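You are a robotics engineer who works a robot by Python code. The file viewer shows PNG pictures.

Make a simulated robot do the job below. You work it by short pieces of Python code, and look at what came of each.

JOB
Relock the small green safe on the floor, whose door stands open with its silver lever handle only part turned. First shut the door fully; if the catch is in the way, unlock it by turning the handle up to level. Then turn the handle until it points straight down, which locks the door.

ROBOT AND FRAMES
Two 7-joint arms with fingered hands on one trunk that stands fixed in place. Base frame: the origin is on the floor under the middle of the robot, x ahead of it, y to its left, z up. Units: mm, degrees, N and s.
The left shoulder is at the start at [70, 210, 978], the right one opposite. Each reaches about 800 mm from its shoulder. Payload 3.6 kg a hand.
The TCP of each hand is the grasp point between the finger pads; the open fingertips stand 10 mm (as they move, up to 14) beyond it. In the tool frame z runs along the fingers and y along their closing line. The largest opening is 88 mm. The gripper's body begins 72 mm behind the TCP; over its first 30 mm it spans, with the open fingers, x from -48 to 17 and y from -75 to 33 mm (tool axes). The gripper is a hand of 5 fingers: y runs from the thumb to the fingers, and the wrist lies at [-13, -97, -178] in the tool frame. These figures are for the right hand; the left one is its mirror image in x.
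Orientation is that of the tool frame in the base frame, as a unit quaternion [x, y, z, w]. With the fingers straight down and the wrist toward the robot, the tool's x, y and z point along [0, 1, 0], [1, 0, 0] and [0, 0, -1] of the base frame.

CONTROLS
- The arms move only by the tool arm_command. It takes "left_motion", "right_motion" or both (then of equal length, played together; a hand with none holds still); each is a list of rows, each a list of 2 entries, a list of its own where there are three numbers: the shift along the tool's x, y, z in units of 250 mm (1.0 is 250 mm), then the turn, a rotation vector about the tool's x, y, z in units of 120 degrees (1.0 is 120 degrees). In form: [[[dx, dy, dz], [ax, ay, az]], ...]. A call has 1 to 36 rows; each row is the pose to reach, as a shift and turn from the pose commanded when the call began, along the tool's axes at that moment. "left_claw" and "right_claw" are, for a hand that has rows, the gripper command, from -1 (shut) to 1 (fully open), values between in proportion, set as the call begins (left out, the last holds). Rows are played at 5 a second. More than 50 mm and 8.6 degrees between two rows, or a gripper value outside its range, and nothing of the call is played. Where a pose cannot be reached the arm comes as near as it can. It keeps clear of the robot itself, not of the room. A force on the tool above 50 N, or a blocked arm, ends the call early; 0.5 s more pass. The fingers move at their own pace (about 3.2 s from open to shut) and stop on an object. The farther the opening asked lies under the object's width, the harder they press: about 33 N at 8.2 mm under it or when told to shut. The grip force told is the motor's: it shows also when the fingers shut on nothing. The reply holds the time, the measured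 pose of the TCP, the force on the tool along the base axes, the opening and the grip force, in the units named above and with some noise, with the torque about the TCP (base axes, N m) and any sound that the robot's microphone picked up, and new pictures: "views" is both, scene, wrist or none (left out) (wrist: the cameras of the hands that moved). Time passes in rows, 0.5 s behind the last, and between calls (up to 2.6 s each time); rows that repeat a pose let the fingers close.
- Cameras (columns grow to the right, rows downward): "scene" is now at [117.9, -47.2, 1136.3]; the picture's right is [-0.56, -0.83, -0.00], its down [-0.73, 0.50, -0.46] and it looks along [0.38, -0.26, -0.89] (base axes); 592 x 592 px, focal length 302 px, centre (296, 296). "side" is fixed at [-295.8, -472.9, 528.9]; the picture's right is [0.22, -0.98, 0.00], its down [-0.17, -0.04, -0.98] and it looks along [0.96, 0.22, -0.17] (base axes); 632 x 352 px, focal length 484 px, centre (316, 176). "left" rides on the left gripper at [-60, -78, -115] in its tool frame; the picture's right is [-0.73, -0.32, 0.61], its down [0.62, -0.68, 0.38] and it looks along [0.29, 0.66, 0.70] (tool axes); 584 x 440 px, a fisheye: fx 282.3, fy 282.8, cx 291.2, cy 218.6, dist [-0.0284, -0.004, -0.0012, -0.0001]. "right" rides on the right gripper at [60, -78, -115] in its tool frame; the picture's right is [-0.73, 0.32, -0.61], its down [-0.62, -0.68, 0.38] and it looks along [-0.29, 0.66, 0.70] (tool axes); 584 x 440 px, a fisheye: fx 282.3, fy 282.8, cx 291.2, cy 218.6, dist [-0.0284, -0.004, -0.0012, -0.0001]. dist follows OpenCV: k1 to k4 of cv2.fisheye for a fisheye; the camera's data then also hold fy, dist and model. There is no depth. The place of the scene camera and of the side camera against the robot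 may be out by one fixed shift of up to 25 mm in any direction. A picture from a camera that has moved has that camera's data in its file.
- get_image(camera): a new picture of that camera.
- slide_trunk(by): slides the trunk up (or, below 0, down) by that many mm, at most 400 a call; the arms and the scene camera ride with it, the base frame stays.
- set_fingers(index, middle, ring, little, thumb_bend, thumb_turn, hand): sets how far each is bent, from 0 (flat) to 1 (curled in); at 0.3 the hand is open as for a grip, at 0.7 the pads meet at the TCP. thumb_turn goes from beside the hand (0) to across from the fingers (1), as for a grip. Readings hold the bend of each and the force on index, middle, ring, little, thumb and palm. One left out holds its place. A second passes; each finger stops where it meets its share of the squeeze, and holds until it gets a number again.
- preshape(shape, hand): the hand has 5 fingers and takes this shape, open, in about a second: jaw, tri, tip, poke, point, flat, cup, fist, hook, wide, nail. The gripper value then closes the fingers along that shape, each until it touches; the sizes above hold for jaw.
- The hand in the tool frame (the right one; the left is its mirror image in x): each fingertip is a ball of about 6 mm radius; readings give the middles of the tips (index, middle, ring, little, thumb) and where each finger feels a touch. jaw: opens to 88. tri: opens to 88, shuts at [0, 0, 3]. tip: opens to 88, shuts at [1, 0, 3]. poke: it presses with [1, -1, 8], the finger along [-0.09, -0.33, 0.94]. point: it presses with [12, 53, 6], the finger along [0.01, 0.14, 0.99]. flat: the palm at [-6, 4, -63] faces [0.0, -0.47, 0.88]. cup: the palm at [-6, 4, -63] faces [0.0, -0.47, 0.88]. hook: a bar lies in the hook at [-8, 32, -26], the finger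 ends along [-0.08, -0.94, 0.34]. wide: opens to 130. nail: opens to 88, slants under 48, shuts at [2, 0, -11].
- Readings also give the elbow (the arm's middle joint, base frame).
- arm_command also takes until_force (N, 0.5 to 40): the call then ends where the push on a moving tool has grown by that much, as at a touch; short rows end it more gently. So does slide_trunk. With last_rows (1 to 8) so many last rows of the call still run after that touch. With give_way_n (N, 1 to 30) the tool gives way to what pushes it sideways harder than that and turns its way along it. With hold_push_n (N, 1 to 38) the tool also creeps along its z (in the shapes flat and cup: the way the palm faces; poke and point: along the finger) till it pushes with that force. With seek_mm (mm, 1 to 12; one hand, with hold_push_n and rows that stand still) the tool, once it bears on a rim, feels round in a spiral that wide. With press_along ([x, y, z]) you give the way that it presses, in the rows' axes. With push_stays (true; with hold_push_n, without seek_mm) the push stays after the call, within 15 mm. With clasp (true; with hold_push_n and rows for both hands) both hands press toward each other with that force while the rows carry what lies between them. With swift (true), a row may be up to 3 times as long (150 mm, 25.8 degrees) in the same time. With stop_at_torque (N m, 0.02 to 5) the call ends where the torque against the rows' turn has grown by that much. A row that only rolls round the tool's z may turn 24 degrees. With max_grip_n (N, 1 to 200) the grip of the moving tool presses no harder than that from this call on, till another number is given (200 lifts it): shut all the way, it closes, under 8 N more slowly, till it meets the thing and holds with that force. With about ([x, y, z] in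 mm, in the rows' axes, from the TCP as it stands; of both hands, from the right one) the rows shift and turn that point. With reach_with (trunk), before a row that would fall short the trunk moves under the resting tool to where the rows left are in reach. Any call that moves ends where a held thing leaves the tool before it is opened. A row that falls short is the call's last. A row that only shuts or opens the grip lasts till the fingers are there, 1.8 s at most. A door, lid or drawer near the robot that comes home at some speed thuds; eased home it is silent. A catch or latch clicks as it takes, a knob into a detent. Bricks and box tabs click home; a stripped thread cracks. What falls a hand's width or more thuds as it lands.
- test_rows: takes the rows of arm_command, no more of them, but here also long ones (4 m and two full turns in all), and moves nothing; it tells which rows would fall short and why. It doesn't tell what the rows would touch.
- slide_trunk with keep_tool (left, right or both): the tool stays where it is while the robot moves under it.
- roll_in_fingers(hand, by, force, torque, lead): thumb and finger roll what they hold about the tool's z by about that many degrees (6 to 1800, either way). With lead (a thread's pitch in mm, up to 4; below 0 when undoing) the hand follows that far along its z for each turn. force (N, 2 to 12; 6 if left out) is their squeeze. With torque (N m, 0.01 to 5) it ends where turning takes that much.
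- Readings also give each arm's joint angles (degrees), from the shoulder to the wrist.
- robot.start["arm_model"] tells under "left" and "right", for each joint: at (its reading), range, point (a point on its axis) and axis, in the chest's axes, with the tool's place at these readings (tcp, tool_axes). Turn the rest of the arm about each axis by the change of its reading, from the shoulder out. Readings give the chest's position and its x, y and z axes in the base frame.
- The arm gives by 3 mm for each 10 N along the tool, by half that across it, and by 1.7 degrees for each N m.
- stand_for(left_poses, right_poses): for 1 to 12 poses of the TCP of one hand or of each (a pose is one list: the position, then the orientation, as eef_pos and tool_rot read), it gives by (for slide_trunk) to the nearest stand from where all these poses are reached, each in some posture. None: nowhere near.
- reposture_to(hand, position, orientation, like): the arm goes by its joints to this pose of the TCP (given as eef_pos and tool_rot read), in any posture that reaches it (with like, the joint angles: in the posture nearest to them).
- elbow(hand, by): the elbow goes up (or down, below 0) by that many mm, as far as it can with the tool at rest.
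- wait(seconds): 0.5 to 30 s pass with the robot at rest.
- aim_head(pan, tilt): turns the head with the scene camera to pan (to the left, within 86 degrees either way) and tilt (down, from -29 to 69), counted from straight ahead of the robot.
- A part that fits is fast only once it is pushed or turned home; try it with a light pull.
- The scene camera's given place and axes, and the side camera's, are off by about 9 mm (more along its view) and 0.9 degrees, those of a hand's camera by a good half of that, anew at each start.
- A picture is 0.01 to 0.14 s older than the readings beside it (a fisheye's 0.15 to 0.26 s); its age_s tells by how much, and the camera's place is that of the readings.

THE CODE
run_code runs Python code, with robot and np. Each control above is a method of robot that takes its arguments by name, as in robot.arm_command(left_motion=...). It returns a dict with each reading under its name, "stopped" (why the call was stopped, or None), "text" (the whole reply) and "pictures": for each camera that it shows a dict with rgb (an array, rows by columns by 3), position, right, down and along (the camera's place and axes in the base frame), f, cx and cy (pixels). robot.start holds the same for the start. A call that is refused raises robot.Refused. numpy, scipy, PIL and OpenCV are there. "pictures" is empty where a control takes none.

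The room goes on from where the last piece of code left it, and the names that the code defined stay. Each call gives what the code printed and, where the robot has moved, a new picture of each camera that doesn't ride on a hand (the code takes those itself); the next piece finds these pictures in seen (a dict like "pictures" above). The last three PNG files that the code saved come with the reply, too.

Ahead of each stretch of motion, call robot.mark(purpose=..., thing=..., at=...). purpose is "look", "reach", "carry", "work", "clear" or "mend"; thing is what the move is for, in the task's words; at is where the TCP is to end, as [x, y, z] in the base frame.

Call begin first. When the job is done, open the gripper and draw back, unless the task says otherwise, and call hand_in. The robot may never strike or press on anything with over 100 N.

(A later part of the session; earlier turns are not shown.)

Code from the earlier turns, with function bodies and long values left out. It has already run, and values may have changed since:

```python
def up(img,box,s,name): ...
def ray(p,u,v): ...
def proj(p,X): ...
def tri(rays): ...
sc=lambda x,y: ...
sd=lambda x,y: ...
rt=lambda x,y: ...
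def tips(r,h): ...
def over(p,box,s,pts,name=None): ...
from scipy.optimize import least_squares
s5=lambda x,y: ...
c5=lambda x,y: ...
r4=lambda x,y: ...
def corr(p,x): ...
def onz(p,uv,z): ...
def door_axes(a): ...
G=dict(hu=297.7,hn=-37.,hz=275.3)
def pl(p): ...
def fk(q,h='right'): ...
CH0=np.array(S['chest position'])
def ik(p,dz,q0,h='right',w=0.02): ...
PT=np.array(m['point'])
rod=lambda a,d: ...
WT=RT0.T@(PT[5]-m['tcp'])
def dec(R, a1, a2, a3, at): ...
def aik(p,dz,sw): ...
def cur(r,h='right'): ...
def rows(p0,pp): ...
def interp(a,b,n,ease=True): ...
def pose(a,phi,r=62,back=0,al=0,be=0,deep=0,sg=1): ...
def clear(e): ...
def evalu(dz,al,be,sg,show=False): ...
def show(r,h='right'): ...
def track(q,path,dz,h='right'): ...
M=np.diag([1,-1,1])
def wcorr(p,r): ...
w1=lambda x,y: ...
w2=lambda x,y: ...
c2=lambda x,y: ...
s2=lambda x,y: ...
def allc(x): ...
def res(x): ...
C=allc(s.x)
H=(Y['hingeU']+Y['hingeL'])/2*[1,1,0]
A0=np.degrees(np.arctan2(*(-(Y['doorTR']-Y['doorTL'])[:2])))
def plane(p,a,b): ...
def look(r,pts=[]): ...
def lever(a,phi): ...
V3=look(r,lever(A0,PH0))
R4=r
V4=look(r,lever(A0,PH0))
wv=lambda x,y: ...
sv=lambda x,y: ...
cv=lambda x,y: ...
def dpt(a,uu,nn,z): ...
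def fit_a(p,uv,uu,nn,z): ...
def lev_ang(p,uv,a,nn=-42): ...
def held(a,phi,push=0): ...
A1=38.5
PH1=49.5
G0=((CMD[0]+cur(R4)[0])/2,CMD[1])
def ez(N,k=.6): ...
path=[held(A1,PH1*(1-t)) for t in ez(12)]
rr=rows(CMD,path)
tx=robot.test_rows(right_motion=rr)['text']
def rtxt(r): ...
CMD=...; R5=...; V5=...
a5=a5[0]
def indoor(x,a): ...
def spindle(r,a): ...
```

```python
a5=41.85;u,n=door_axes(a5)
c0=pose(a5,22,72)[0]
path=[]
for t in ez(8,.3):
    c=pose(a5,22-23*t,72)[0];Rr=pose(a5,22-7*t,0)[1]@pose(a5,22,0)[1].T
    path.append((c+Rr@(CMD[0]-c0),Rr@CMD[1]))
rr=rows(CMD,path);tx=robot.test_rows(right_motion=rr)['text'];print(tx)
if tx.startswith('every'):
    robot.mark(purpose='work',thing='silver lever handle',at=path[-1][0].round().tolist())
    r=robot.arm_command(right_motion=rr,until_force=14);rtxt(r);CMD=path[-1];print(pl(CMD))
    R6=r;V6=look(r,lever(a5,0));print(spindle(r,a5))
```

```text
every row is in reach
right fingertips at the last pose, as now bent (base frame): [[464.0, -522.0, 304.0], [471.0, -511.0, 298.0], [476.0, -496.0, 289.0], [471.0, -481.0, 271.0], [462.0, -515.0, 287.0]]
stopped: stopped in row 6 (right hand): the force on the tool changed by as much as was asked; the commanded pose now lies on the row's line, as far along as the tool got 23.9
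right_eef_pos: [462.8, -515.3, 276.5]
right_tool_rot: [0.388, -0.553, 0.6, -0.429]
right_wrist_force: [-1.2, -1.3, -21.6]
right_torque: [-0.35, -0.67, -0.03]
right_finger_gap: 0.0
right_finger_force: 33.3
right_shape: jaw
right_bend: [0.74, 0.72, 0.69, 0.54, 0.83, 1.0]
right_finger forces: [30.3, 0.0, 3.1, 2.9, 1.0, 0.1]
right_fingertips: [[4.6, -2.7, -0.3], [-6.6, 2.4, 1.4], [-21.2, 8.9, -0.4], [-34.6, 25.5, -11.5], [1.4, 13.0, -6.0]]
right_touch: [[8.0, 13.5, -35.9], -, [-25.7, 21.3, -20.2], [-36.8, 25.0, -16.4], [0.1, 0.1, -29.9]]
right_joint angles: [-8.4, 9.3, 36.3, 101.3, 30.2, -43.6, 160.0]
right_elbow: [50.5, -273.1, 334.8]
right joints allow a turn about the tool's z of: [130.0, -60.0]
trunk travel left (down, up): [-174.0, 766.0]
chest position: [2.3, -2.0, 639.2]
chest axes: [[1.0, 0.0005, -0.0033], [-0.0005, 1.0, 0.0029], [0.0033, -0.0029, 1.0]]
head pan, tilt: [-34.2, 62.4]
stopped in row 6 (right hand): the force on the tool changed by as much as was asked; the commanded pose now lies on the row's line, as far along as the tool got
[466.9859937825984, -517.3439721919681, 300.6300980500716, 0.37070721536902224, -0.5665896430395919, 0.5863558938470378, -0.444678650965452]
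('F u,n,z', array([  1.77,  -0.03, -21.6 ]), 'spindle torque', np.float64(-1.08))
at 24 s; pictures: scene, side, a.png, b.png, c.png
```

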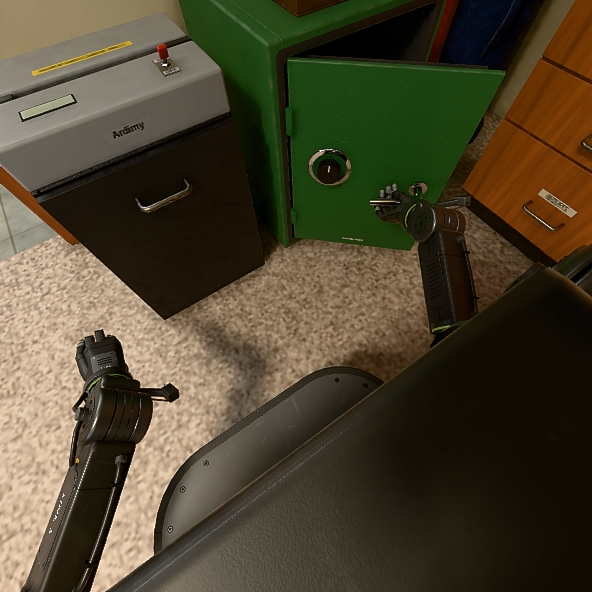

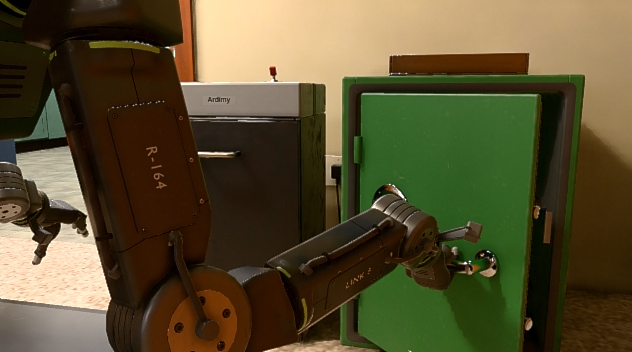

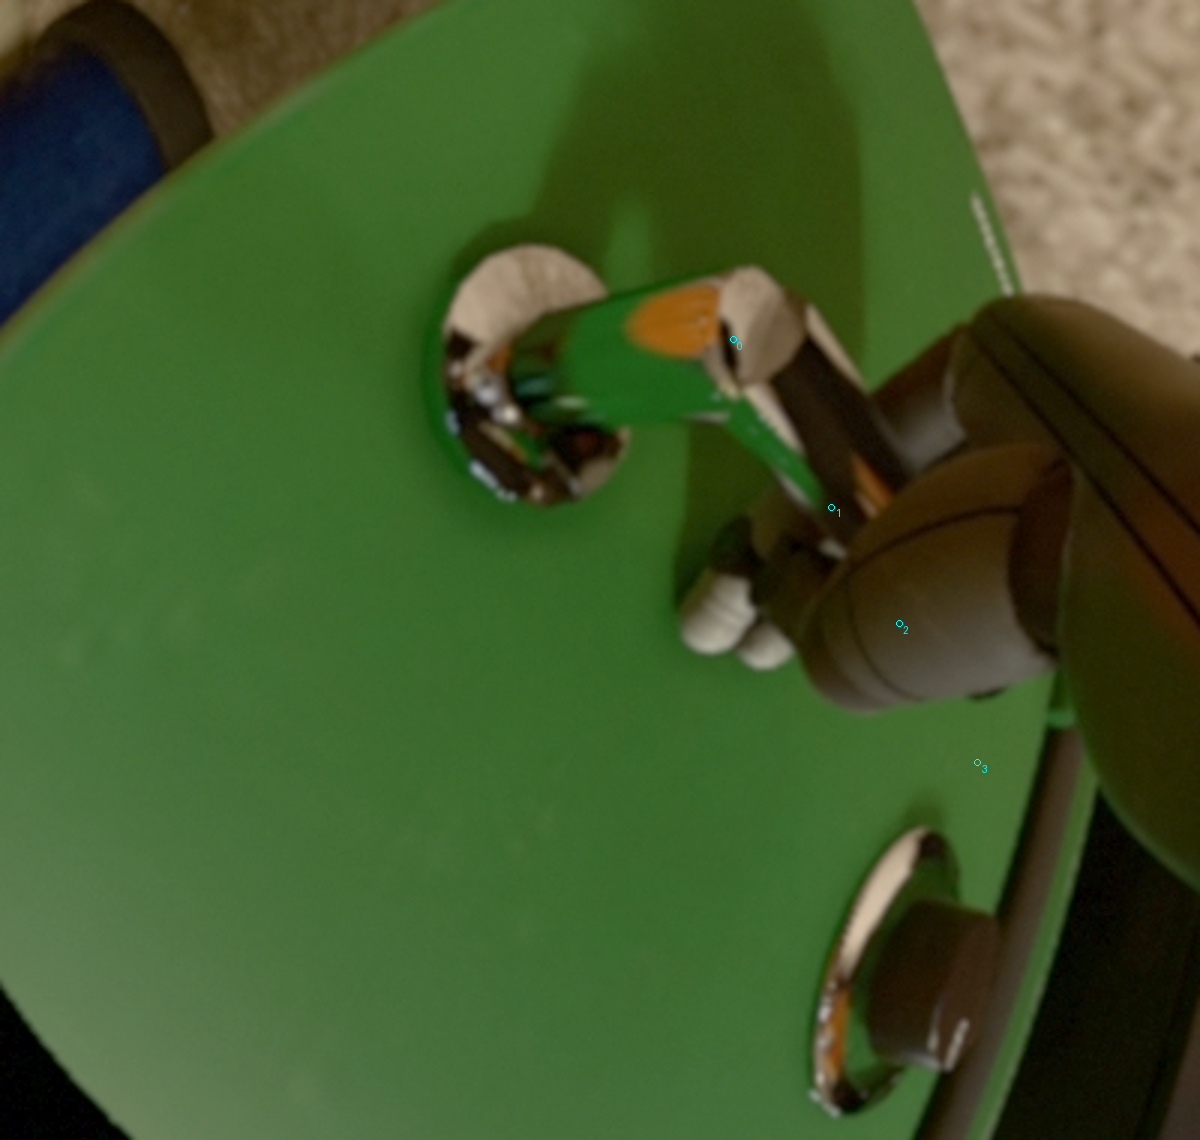

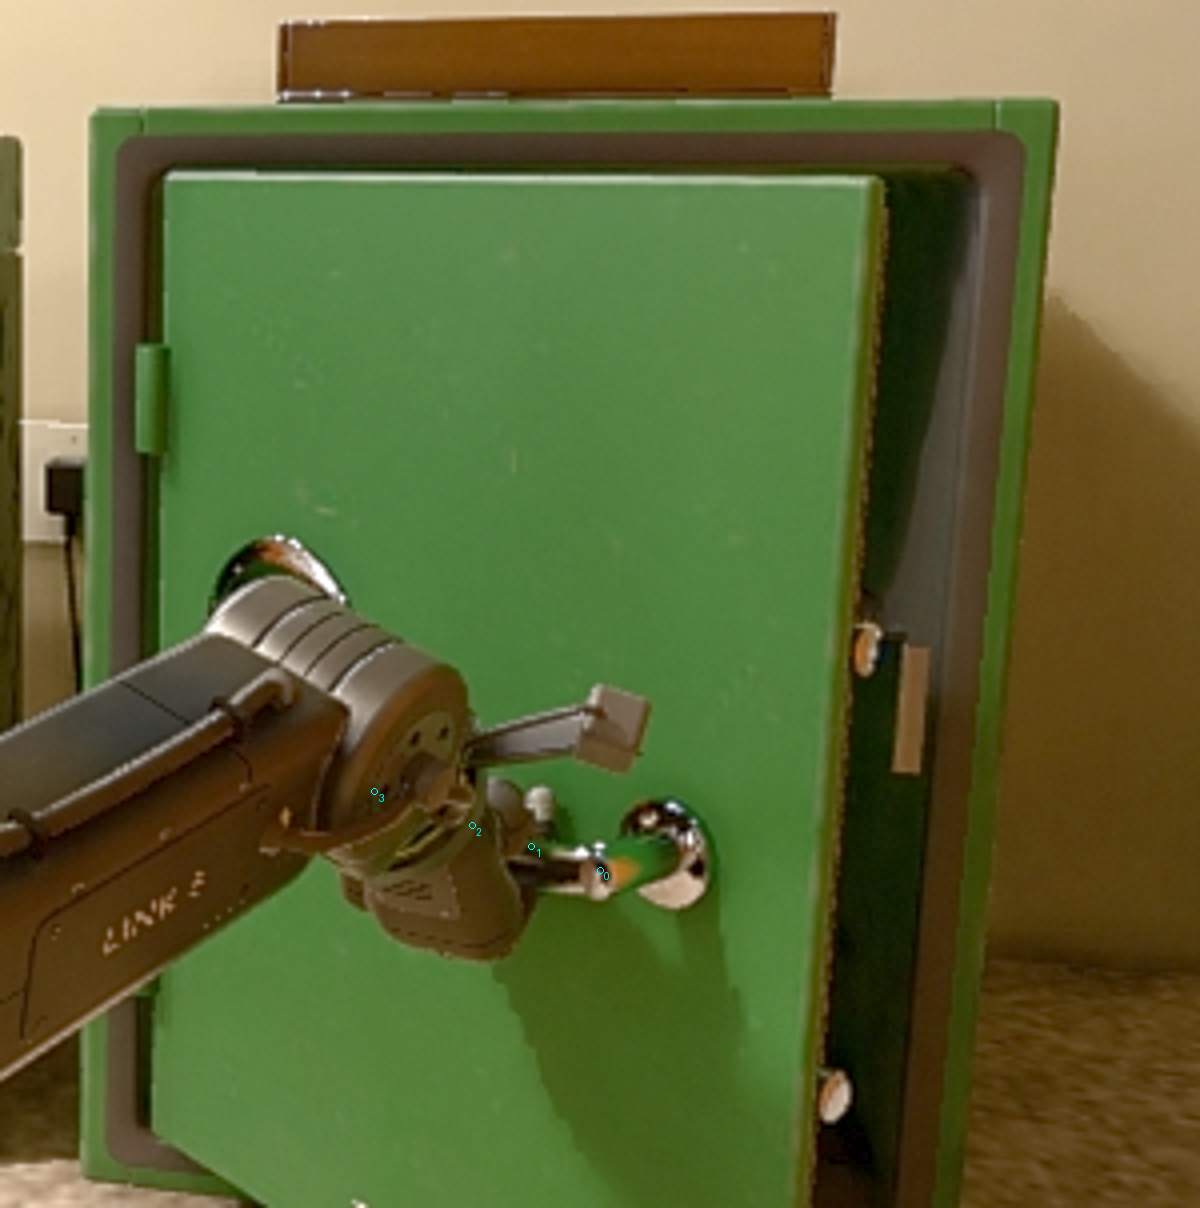

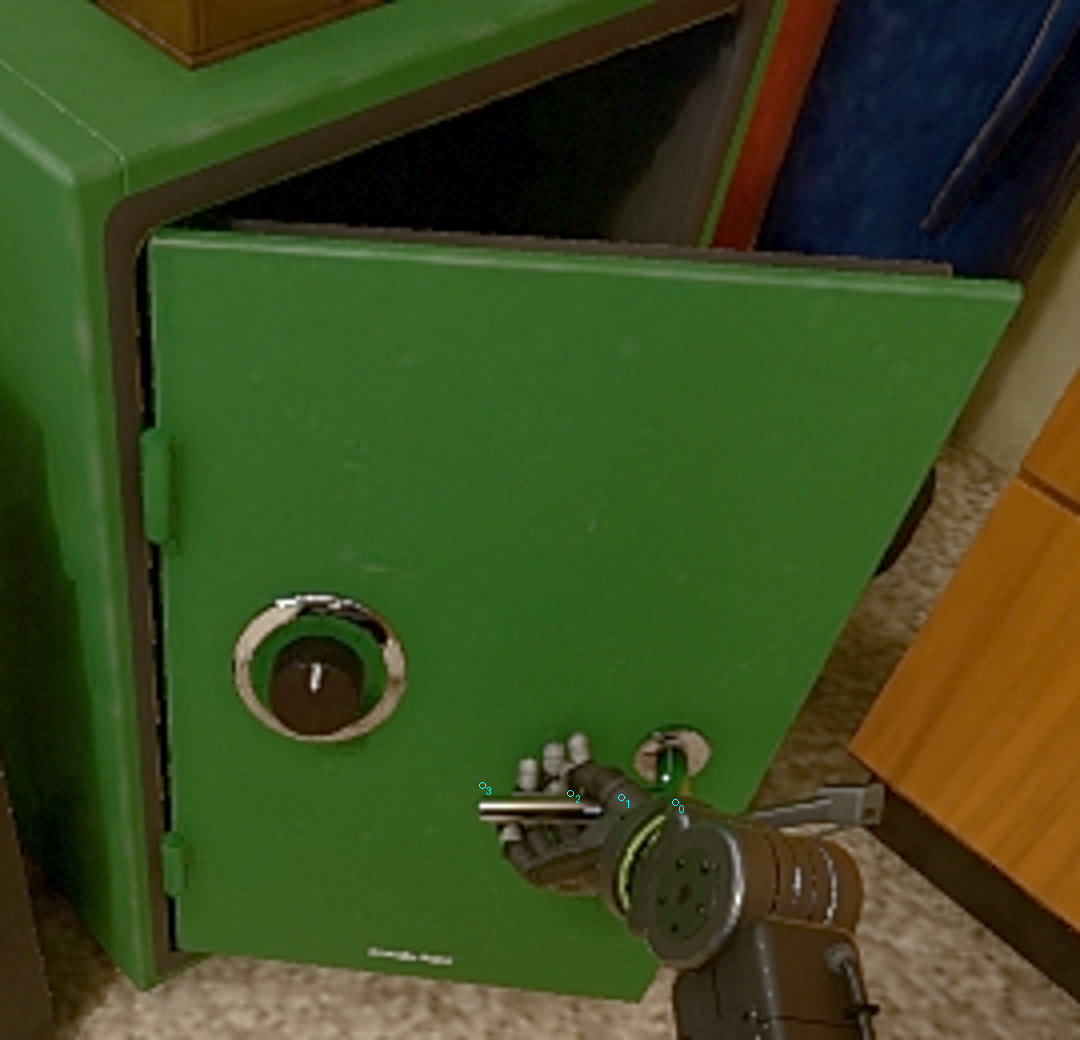

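```python
import re,ast
def getcmd(r):
    def tp(s):
        tx=robot.test_rows(right_motion=[[s,[0,0,0]]])['text']
        return np.array(ast.literal_eval(re.search(r'right fingertips at the last pose.*?: (\[\[.*\]\])',tx).group(1))).mean(0)
    c=tp([0,0,0]);A=np.column_stack([tp([3.*(i==j) for j in range(3)])-c for i in range(3)])/750
    U,_,Vt=np.linalg.svd(A);R=U@Vt
    return c-R@np.array(r['right_fingertips']).mean(0),R
CMD=getcmd(R6);print(pl(CMD),[p[0] for p in path[2:6]])
a6=fit_a(V6['scene'],cv(1023,293),354.4,7.5,515.6)[0];ph6=lev_ang(V6['scene'],cv(480,812),a6,-40)[0];print(a6,ph6)
def about_spindle(p,a,dphi):
    Rr=pose(a,dphi,0)[1]@pose(a,0,0)[1].T;h=pose(a,0,0)[0]
    return h+Rr@(p[0]-h),Rr@p[1]
path=[about_spindle(CMD,a6,-(ph6+6)*t) for t in ez(6,.4)]
rr=rows(CMD,path);tx=robot.test_rows(right_motion=rr)['text'];print(tx)
if tx.startswith('every') and np.linalg.norm(CMD[0]-cur(R6)[0])<14:
    robot.mark(purpose='work',thing='silver lever handle',at=path[-1][0].round().tolist())
    r=robot.arm_command(right_motion=rr,until_force=20);rtxt(r);CMD=getcmd(r);print(pl(CMD))
    R7=r;V7=look(r,lever(a6,0));print(spindle(r,a6))
```

```text
[463.167855116352, -515.768198625355, 276.7876482804718, 0.392380748598979, -0.5558126480519879, 0.5966182806397972, -0.4256245711900972] [array([ 466.88, -517.46,  283.08]), array([ 467.18, -517.13,  286.94]), array([ 467.32, -516.98,  290.82]), array([ 467.3 , -516.99,  294.54])]
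42.14 10.5
every row is in reach
right fingertips at the last pose, as now bent (base frame): [[459.0, -523.0, 295.0], [465.0, -512.0, 294.0], [470.0, -496.0, 291.0], [469.0, -477.0, 276.0], [459.0, -515.0, 280.0]]
stopped: None 25.6
right_eef_pos: [461.0, -517.8, 289.7]
right_tool_rot: [0.287, -0.57, 0.575, -0.512]
right_wrist_force: [3.2, 0.8, -43.9]
right_torque: [-1.06, -0.98, -0.02]
right_finger_gap: 0.0
right_finger_force: 33.1
right_shape: jaw
right_bend: [0.74, 0.72, 0.64, 0.5, 0.83, 1.0]
right_finger forces: [42.1, 0.0, 8.4, 7.9, 0.1, 0.0]
right_fingertips: [[4.6, -2.7, -0.3], [-6.6, 2.4, 1.4], [-21.8, 13.7, 0.3], [-33.5, 30.9, -11.6], [1.4, 13.0, -6.0]]
right_touch: [[7.4, 15.0, -36.5], -, [-24.4, 25.7, -20.5], [-36.2, 28.2, -19.8], -]
right_joint angles: [-10.0, 10.4, 38.5, 100.3, 48.7, -40.4, 158.3]
right_elbow: [43.1, -283.0, 340.3]
right joints allow a turn about the tool's z of: [110.0, -70.0]
trunk travel left (down, up): [-174.0, 766.0]
chest position: [3.5, -3.4, 638.2]
chest axes: [[1.0, 0.0002, -0.0057], [-0.0002, 1.0, 0.0053], [0.0057, -0.0053, 1.0]]
head pan, tilt: [-34.2, 62.4]
[461.3867760088049, -518.1531536265335, 293.85479324179556, -0.2854775145576657, 0.5725551119119217, -0.5690717479872968, 0.5165661411166895]
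('F u,n,z', array([ -2.74,   1.84, -43.9 ]), 'spindle torque', np.float64(-2.61))
at 26 s; pictures: scene, side, a.png, b.png, c.png
```

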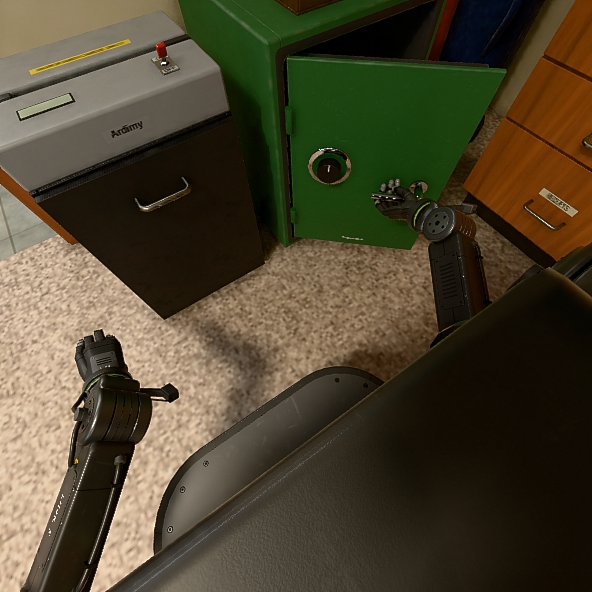

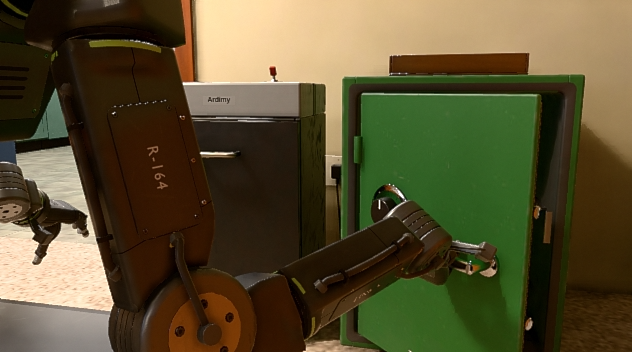

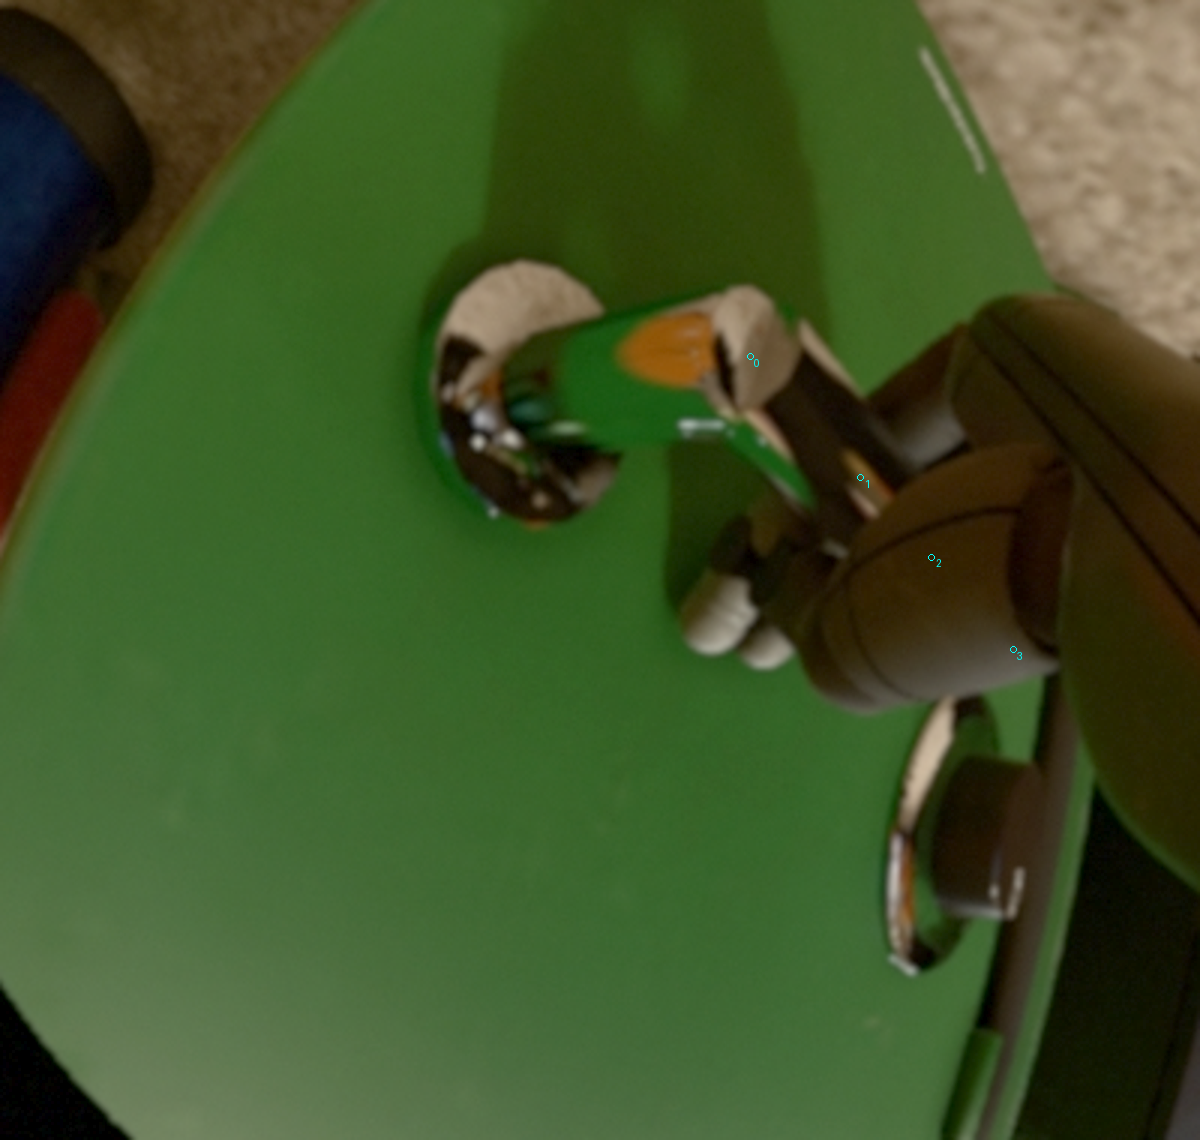

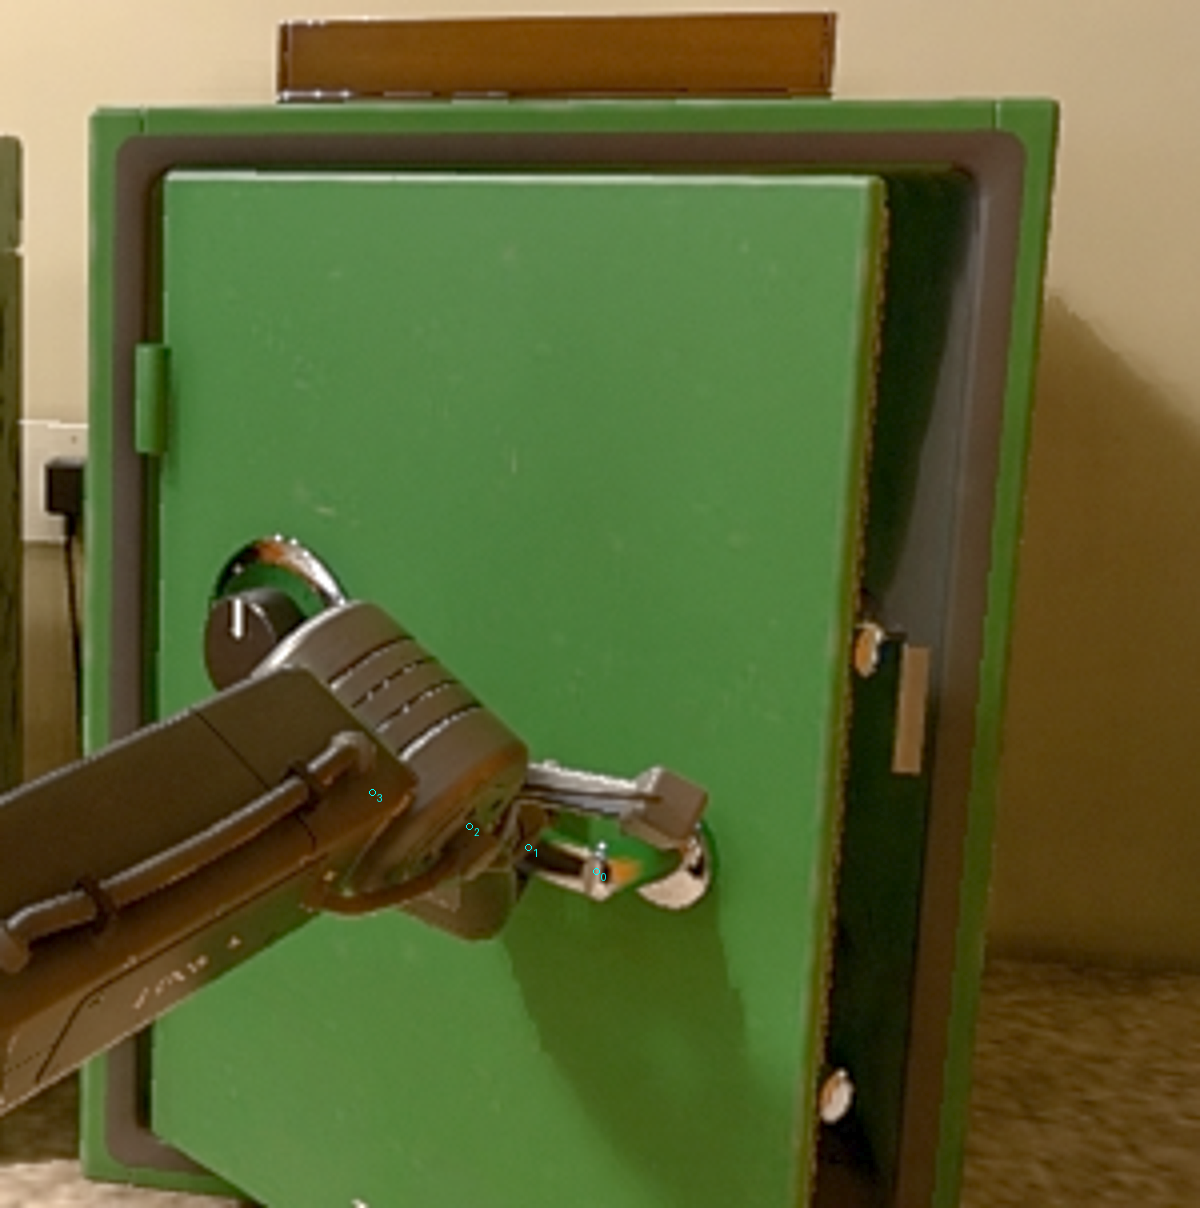

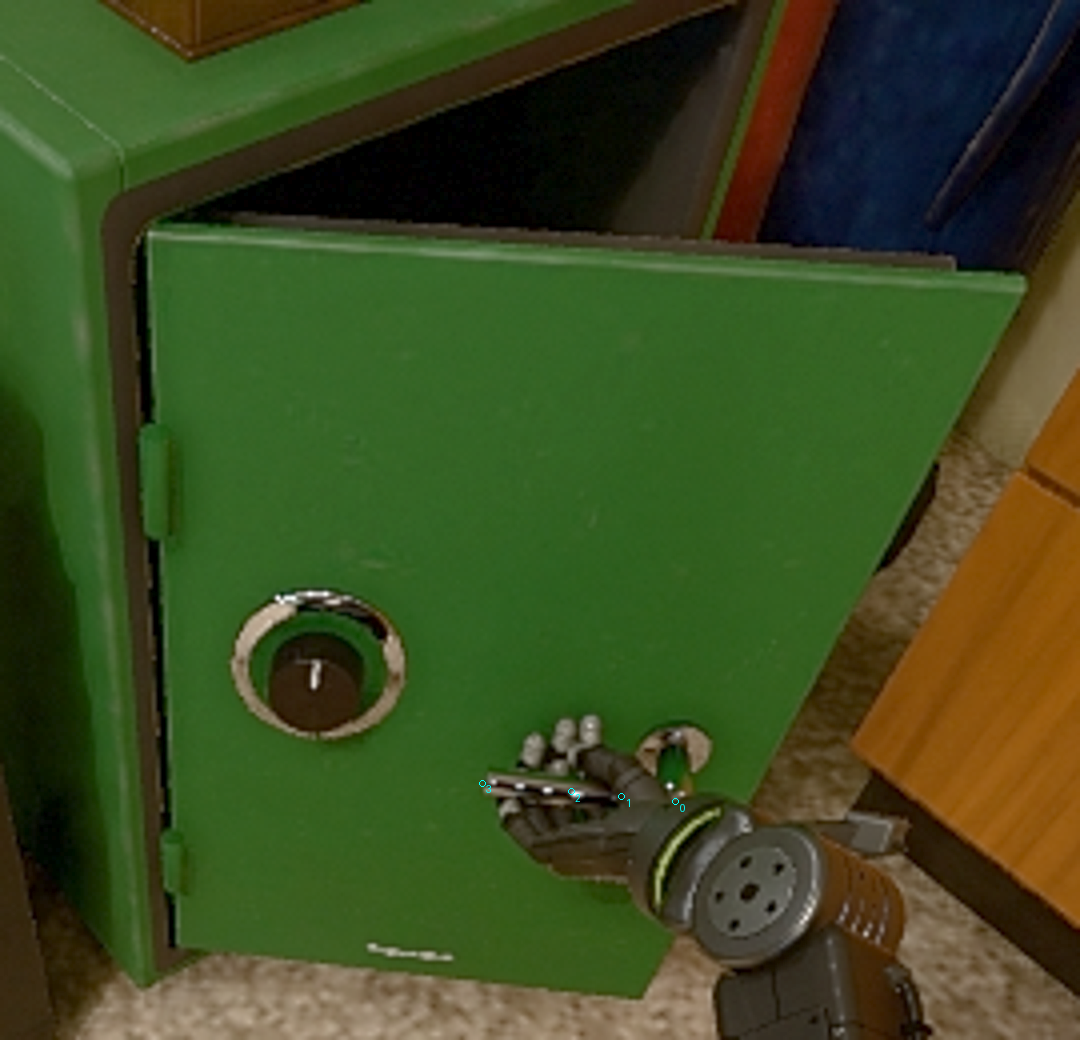

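```python
a7=fit_a(V7['scene'],cv(1027,285),354.4,7.5,515.6)[0];print(a7,lev_ang(V7['scene'],cv(486,784),a7,-40))
def about_hinge(p,da):
    Rr=rod([0,0,1],-da);return H+Rr@(p[0]-H),Rr@p[1]
base=about_spindle(CMD,a7,12)
for dz in(-340,-430,-460,-490):
    print(dz)
    for a,ph in[(a7,0),(30,0),(22,0),(16,0),(10,0),(-1.5,0),(-1.5,45),(-1.5,80),(-1.5,100),(-1.5,115),(-1.5,130)]:
        p=about_spindle(about_hinge(base,a-a7),a,ph);r_=aik(p,dz,20)
        print('  ',a,ph,(r_[0].round(),r_[2].round(),round(clear(r_[2]))) if r_ else None)
print(R7['left_elbow'],R7['left_eef_pos'],clear(M@(np.array(R7['left_elbow'])-[0,0,130])))
```

```text
41.98 (np.float64(0.1), np.float64(106.0))
-340
   41.98 0 (array([-10.,  12.,  35., 101.,  35., -43., 163.]), array([  44., -289.,  341.]), 53)
   30 0 (array([ -1.,  20.,  38.,  85.,  55., -49., 139.]), array([  91., -332.,  356.]), 92)
   22 0 (array([  7.,  27.,  36.,  70.,  65., -53., 126.]), array([ 127., -363.,  377.]), 130)
   16 0 (array([ 15.,  32.,  32.,  56.,  71., -56., 115.]), array([ 160., -386.,  401.]), 167)
   10 0 (array([ 27.,  38.,  25.,  36.,  78., -59., 101.]), array([ 203., -408.,  442.]), 219)
   -1.5 0 None
   -1.5 45 None
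   -1.5 80 None
   -1.5 100 None
   -1.5 115 None
   -1.5 130 None
-430
   41.98 0 (array([ -8.,  15.,  38., 114.,  31., -58., 172.]), array([  53., -310.,  257.]), 25)
   30 0 (array([ -0.,  24.,  40.,  98.,  49., -60., 153.]), array([  93., -350.,  274.]), 68)
   22 0 (array([  7.,  30.,  38.,  85.,  58., -63., 141.]), array([ 124., -377.,  295.]), 100)
   16 0 (array([ 13.,  34.,  34.,  73.,  65., -65., 132.]), array([ 151., -396.,  316.]), 128)
   10 0 (array([ 22.,  39.,  29.,  59.,  70., -67., 122.]), array([ 182., -413.,  344.]), 161)
   -1.5 0 None
   -1.5 45 (array([ 34.,  38.,  17.,  43.,  52., -48.,  86.]), array([ 227., -406.,  368.]), 179)
   -1.5 80 (array([ 30.,  34.,  17.,  44.,  33., -24.,  73.]), array([ 221., -389.,  347.]), 153)
   -1.5 100 (array([33., 33., 15., 35., 34., -5., 56.]), array([ 231., -386.,  353.]), 157)
   -1.5 115 None
   -1.5 130 None
-460
   41.98 0 (array([ -7.,  18.,  39., 118.,  31., -63., 175.]), array([  60., -320.,  230.]), 35)
   30 0 (array([  1.,  25.,  40., 101.,  48., -64., 157.]), array([  97., -359.,  250.]), 74)
   22 0 (array([  8.,  31.,  38.,  88.,  57., -66., 145.]), array([ 127., -385.,  270.]), 102)
   16 0 (array([ 14.,  35.,  35.,  77.,  63., -68., 136.]), array([ 152., -402.,  291.]), 127)
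   10 0 (array([ 23.,  40.,  29.,  63.,  69., -69., 126.]), array([ 181., -417.,  319.]), 155)
   -1.5 0 None
   -1.5 45 (array([ 33.,  39.,  18.,  50.,  49., -53.,  91.]), array([ 223., -409.,  338.]), 167)
   -1.5 80 (array([ 29.,  34.,  19.,  52.,  29., -30.,  79.]), array([ 215., -391.,  315.]), 140)
   -1.5 100 (array([ 30.,  34.,  18.,  46.,  17., -12.,  74.]), array([ 220., -387.,  315.]), 138)
   -1.5 115 (array([33., 34., 16., 36., 32.,  3., 47.]), array([ 231., -389.,  325.]), 147)
   -1.5 130 None
-490
   41.98 0 (array([ -5.,  20.,  39., 121.,  32., -69., 178.]), array([  69., -333.,  205.]), 48)
   30 0 (array([  2.,  28.,  41., 104.,  48., -68., 161.]), array([ 103., -369.,  226.]), 84)
   22 0 (array([  9.,  33.,  38.,  91.,  57., -69., 149.]), array([ 131., -393.,  248.]), 110)
   16 0 (array([ 15.,  37.,  35.,  80.,  63., -71., 140.]), array([ 155., -409.,  268.]), 130)
   10 0 (array([ 23.,  41.,  29.,  66.,  68., -72., 131.]), array([ 182., -423.,  295.]), 153)
   -1.5 0 (array([ 57.,  48.,   4.,  20.,  78., -74., 102.]), array([ 259., -438.,  402.]), 233)
   -1.5 45 (array([ 34.,  40.,  18.,  54.,  47., -57.,  95.]), array([ 221., -413.,  312.]), 161)
   -1.5 80 (array([ 29.,  35.,  19.,  57.,  26., -35.,  83.]), array([ 212., -395.,  286.]), 135)
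   -1.5 100 (array([ 28.,  34.,  19.,  53.,  14., -19.,  77.]), array([ 214., -390.,  283.]), 130)
   -1.5 115 (array([ 30.,  34.,  18.,  46., -10.,  -5.,  89.]), array([ 220., -390.,  288.]), 134)
   -1.5 130 (array([35., 35., 15., 35., 19., 12., 48.]), array([ 234., -394.,  303.]), 146)
[78.2, 345.9, 357.9] [442.7, 178.5, 243.3] 60.89999999999998
at 26 s; pictures: none, as the robot has not moved
```

```python
TIPS=np.array([[5,12,3.3],[-9,12,3],[-23,12,0],[0,-13,3]])
def hp(a,phi,r,be,tipn,lag=0,al=0):
    u,n=door_axes(a);c=pose(a,phi,r)[0];R=pose(a,phi-lag,r,0,al,be)[1]
    deep=(tipn-G['hn']-(TIPS@R.T@n).max())/(R[:,2]@n)
    return c+deep*R[:,2],R
print([indoor(x,a7) for x in tips(R7,'right')])
def wd(p,dz): return round(np.linalg.norm(p[0]+p[1]@WT-(CH0+[0,0,dz]+PT[1])))
for dz in(-340,-420,-450,-480):
  for be in(0,8,16,24):
    print(dz,be,[wd(hp(a,0,80,be,0),dz) for a in(15,8,-1)],[[wd(hp(-1,ph,80,be,0,lag*ph/100),dz) for ph in(25,50,75,90,102)] for lag in(0,20)])
```

```text
[array([246.58,  -3.83, 291.04]), array([234.49,  -6.14, 289.36]), array([217.91, -12.07, 282.28]), array([206.35, -26.15, 266.71]), array([240.91,  -9.08, 275.89])]
-340 0 [508, 536, 573] [[579, 608, 651, 680, 703], [581, 605, 639, 660, 678]]
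-340 8 [515, 545, 585] [[584, 605, 641, 667, 688], [588, 605, 633, 651, 666]]
-340 16 [525, 557, 599] [[592, 605, 633, 656, 675], [597, 608, 630, 645, 657]]
-340 24 [538, 572, 615] [[602, 607, 629, 648, 665], [608, 614, 629, 641, 652]]
-420 0 [471, 501, 541] [[540, 562, 602, 629, 652], [543, 561, 591, 612, 629]]
-420 8 [479, 511, 554] [[547, 561, 593, 617, 638], [551, 563, 587, 605, 619]]
-420 16 [490, 524, 569] [[556, 563, 588, 608, 626], [561, 568, 586, 600, 612]]
-420 24 [504, 539, 585] [[568, 568, 585, 602, 618], [575, 576, 588, 599, 608]]
-450 0 [460, 491, 532] [[528, 547, 585, 612, 634], [531, 547, 576, 596, 612]]
-450 8 [468, 501, 544] [[535, 547, 577, 600, 621], [539, 550, 572, 589, 603]]
-450 16 [479, 514, 559] [[545, 550, 572, 592, 609], [551, 556, 572, 585, 597]]
-450 24 [493, 530, 577] [[558, 556, 571, 587, 602], [564, 564, 575, 585, 594]]
-480 0 [451, 482, 524] [[517, 534, 569, 595, 618], [520, 534, 561, 580, 597]]
-480 8 [459, 492, 536] [[525, 534, 562, 585, 604], [529, 538, 559, 575, 588]]
-480 16 [470, 506, 552] [[536, 538, 558, 577, 594], [541, 545, 559, 572, 583]]
-480 24 [485, 522, 569] [[549, 545, 558, 573, 587], [555, 554, 563, 572, 581]]
at 26 s; pictures: none, as the robot has not moved
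```

```python
over(C['scene'],(200,380,370,530),6,[],'a.png');over(C['c2'],(140,350,400,570),4,[],'b.png')
Lw=robot.get_image(camera='left')['pictures']['left'];over(Lw,(0,0,584,440),2,[],'c.png')
```

```text
at 26 s; pictures: a.png, b.png, c.png
```

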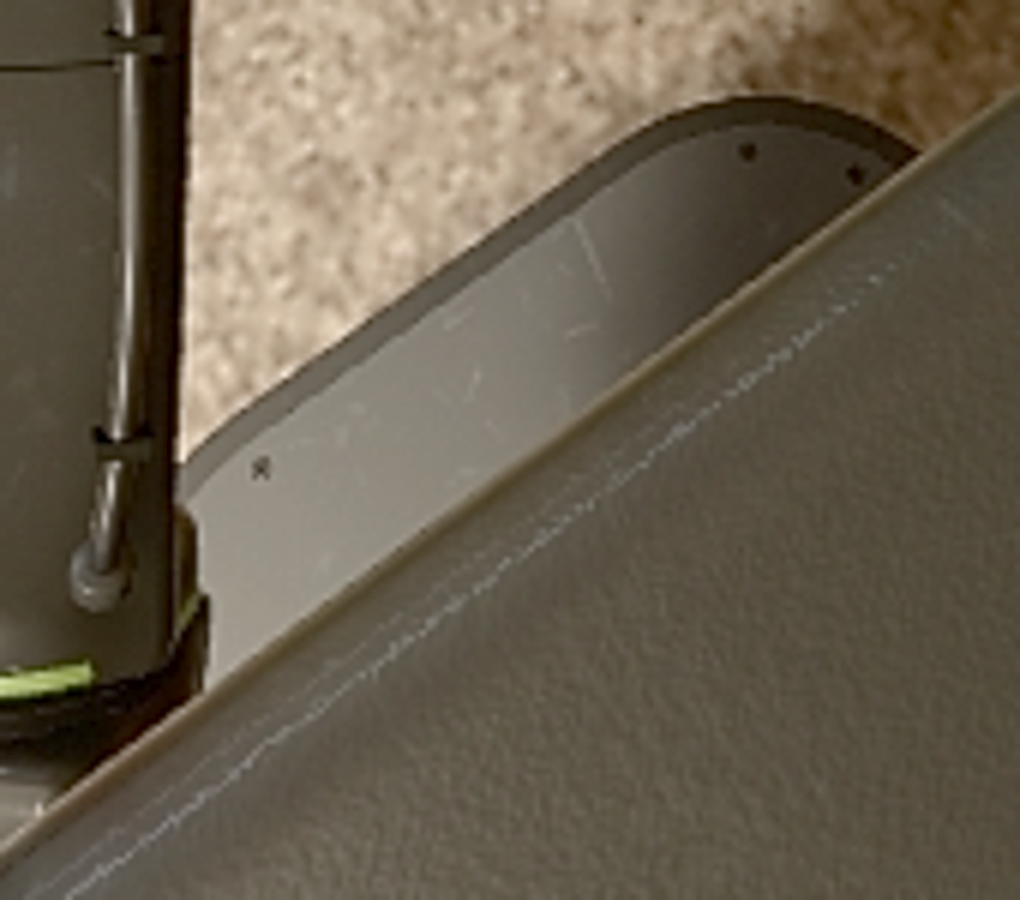

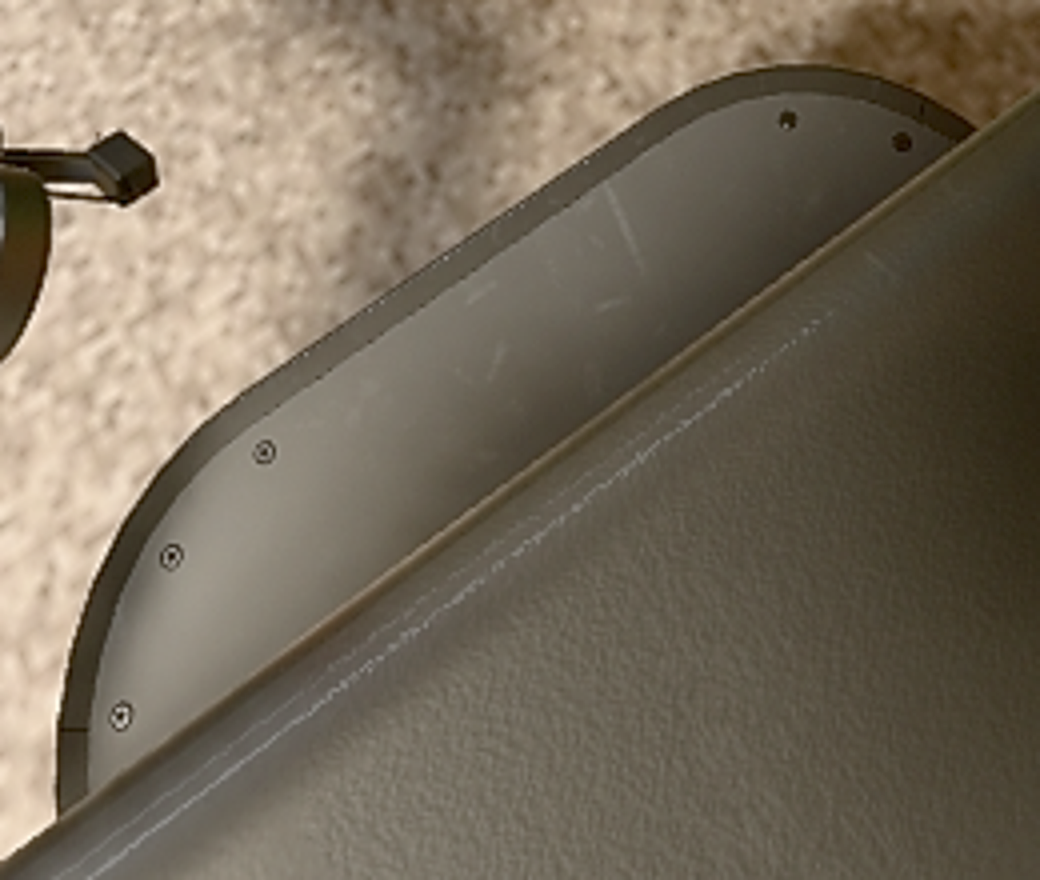

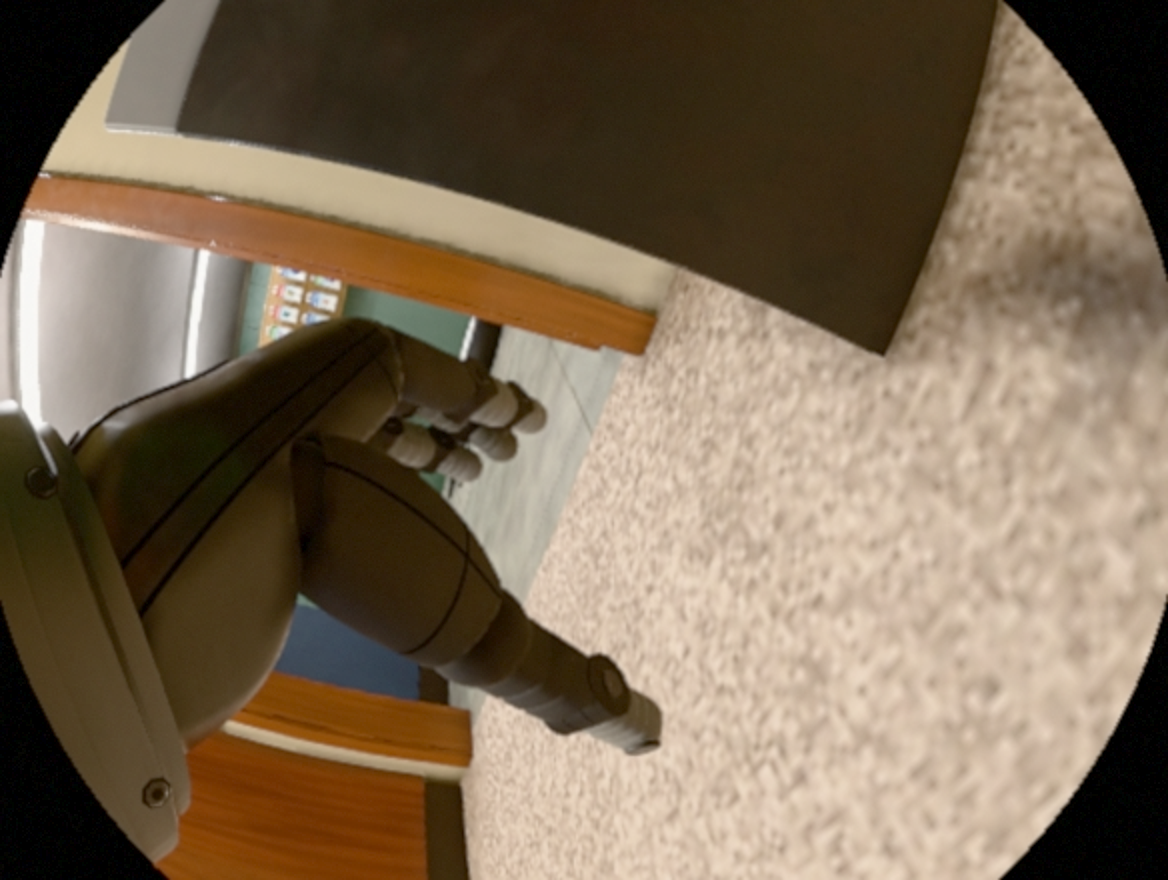

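```python
for dq in([0,25,0,0,0,0,0],[0,20,20,0,0,0,0],[5,18,25,0,0,0,0],[10,20,15,0,0,0,0]):
    q=np.array(R7['left_joint angles'])+dq;t,R,pts=fk(q,'left');o=CH0+[0,0,-490]
    print(q,t+o,pts[3]+o,pts[5]+o,[round(clear(M@(pts[3]*(1-s_)+pts[5]*s_+o))) for s_ in(0,.25,.5,.75,1)],round(clear(M@(t+o+R@[-60,-78,-115]))))
RG2,BE2,AS=80,14,10
CMD=getcmd(R7);tg=hp(a7,0,RG2,BE2,-2)
tr=interp(CMD,tg,9);N=24
sw_=np.concatenate([np.zeros(3),ez(N-3,1.)])
path=[about_hinge(tr[min(i,8)],(AS-a7)*sw_[i]) for i in range(N)]
for p in [CMD]+tr[::2]:print([p[1].T@(pose(a7,0,x)[0]-p[0]) for x in(40,80,105)],indoor(p[0]+p[1]@TIPS[0],a7))
for dz in(-340,-490):r_=aik(path[-1],dz,20);print(r_,clear(r_[2]))
rr=rows(CMD,path);tx=robot.test_rows(right_motion=rr)['text'];print(tx)
if tx.startswith('every'):
    robot.mark(purpose='work',thing='safe door',at=path[-1][0].round().tolist())
    r=robot.arm_command(right_motion=rr,right_claw=-0.68);rtxt(r);print(pl(path[-1]));CMD=getcmd(r);print(pl(CMD))
    R8=r;V8=look(r,lever(AS,0));print(spindle(r,AS))
```

```text
[ -3.2  53.8 -36.6 120.2 -28.7 -67.3  32. ] [443.86 339.49 115.86] [ 83.14 447.37 291.03] [293.46 255.57 223.04] [166, 118, 82, 64, 67] 88
[ -3.2  48.8 -16.6 120.2 -28.7 -67.3  32. ] [496.13 405.4  213.63] [ 86.94 435.41 277.7 ] [343.01 293.99 286.37] [152, 122, 108, 112, 133] 174
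[  1.8  46.8 -11.6 120.2 -28.7 -67.3  32. ] [521.15 423.06 273.3 ] [105.94 429.69 274.02] [365.28 304.64 326.47] [146, 126, 123, 138, 168] 209
[  6.8  48.8 -21.6 120.2 -28.7 -67.3  32. ] [533.8  380.35 262.43] [122.46 433.83 281.84] [367.58 277.99 317.56] [152, 127, 118, 127, 152] 193
[array([  5.29,  10.06, -40.93]), array([-30.03,  22.67, -27.01]), array([-52.1 ,  30.56, -18.32])] [241.05   1.2  281.76]
[array([  7.32,   8.7 , -41.21]), array([-28.39,  20.42, -27.51]), array([-50.71,  27.74, -18.96])] [239.02   0.99 280.38]
[array([ 14.04,   5.11, -42.06]), array([-22.75,  14.03, -29.13]), array([-45.74,  19.6 , -21.05])] [232.79   0.32 276.19]
[array([ 23.07,   1.96, -42.97]), array([-14.75,   7.42, -31.16]), array([-38.39,  10.84, -23.77])] [225.17  -0.54 271.17]
[array([ 32.26,   0.34, -43.57]), array([ -6.24,   2.54, -32.98]), array([-30.31,   3.92, -26.36])] [217.99  -1.4  266.57]
[array([ 38.81,  -0.  , -43.78]), array([  0. ,  -0. , -34.1]), array([-24.26,  -0.  , -28.05])] [213.1  -2.  263.5]
(array([ 16.76,  29.53,  25.99,  61.5 ,  56.73, -52.07, 127.45]), np.float64(28.92927575306912), array([ 170.91, -372.83,  396.33])) 156.15268906635765
(array([ 19.21,  35.45,  27.72,  82.42,  50.11, -70.87, 147.72]), np.float64(10.12785432978427), array([ 174.66, -399.46,  268.29])) 124.86402442311737
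every row is in reach
right fingertips at the last pose, as now bent (base frame): [[584.0, -551.0, 278.0], [584.0, -539.0, 273.0], [582.0, -525.0, 262.0], [570.0, -513.0, 244.0], [578.0, -548.0, 262.0]]
stopped: None 30.9
right_eef_pos: [583.4, -546.7, 273.8]
right_tool_rot: [-0.517, 0.485, -0.481, 0.517]
right_wrist_force: [-0.4, -0.5, -0.2]
right_torque: [-0.05, -0.04, 0.01]
right_finger_gap: 14.0
right_finger_force: 0.0
right_shape: jaw
right_bend: [0.65, 0.64, 0.64, 0.64, 0.64, 1.0]
right_finger forces: [0.0, 0.0, 0.1, 0.0, 0.0, 0.0]
right_fingertips: [[4.0, 11.8, 2.8], [-9.2, 13.0, 3.3], [-23.0, 12.9, -0.1], [-36.3, 14.9, -10.1], [0.0, -14.5, 3.1]]
right_joint angles: [17.3, 28.7, 27.5, 61.7, 55.3, -53.3, 127.0]
right_elbow: [170.5, -368.3, 393.7]
right joints allow a turn about the tool's z of: [40.0, -120.0]
trunk travel left (down, up): [-174.0, 766.0]
chest position: [1.2, -0.3, 636.9]
chest axes: [[1.0, 0.0001, -0.0017], [-0.0001, 1.0, 0.0008], [0.0017, -0.0008, 1.0]]
head pan, tilt: [-34.2, 62.4]
[583.7513971525815, -546.3977960657887, 275.5, 0.5171451618607983, -0.4822456651582974, 0.48224566515829753, -0.5171451618607984]
[583.697571247374, -546.4547787751069, 274.82, 0.517111395598906, -0.48228187249963245, 0.48228187249963245, -0.5171113955989061]
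('F u,n,z', array([ 0.56, -0.31, -0.2 ]), 'spindle torque', np.float64(-0.06))
at 31 s; pictures: scene, side, a.png, b.png, c.png
```

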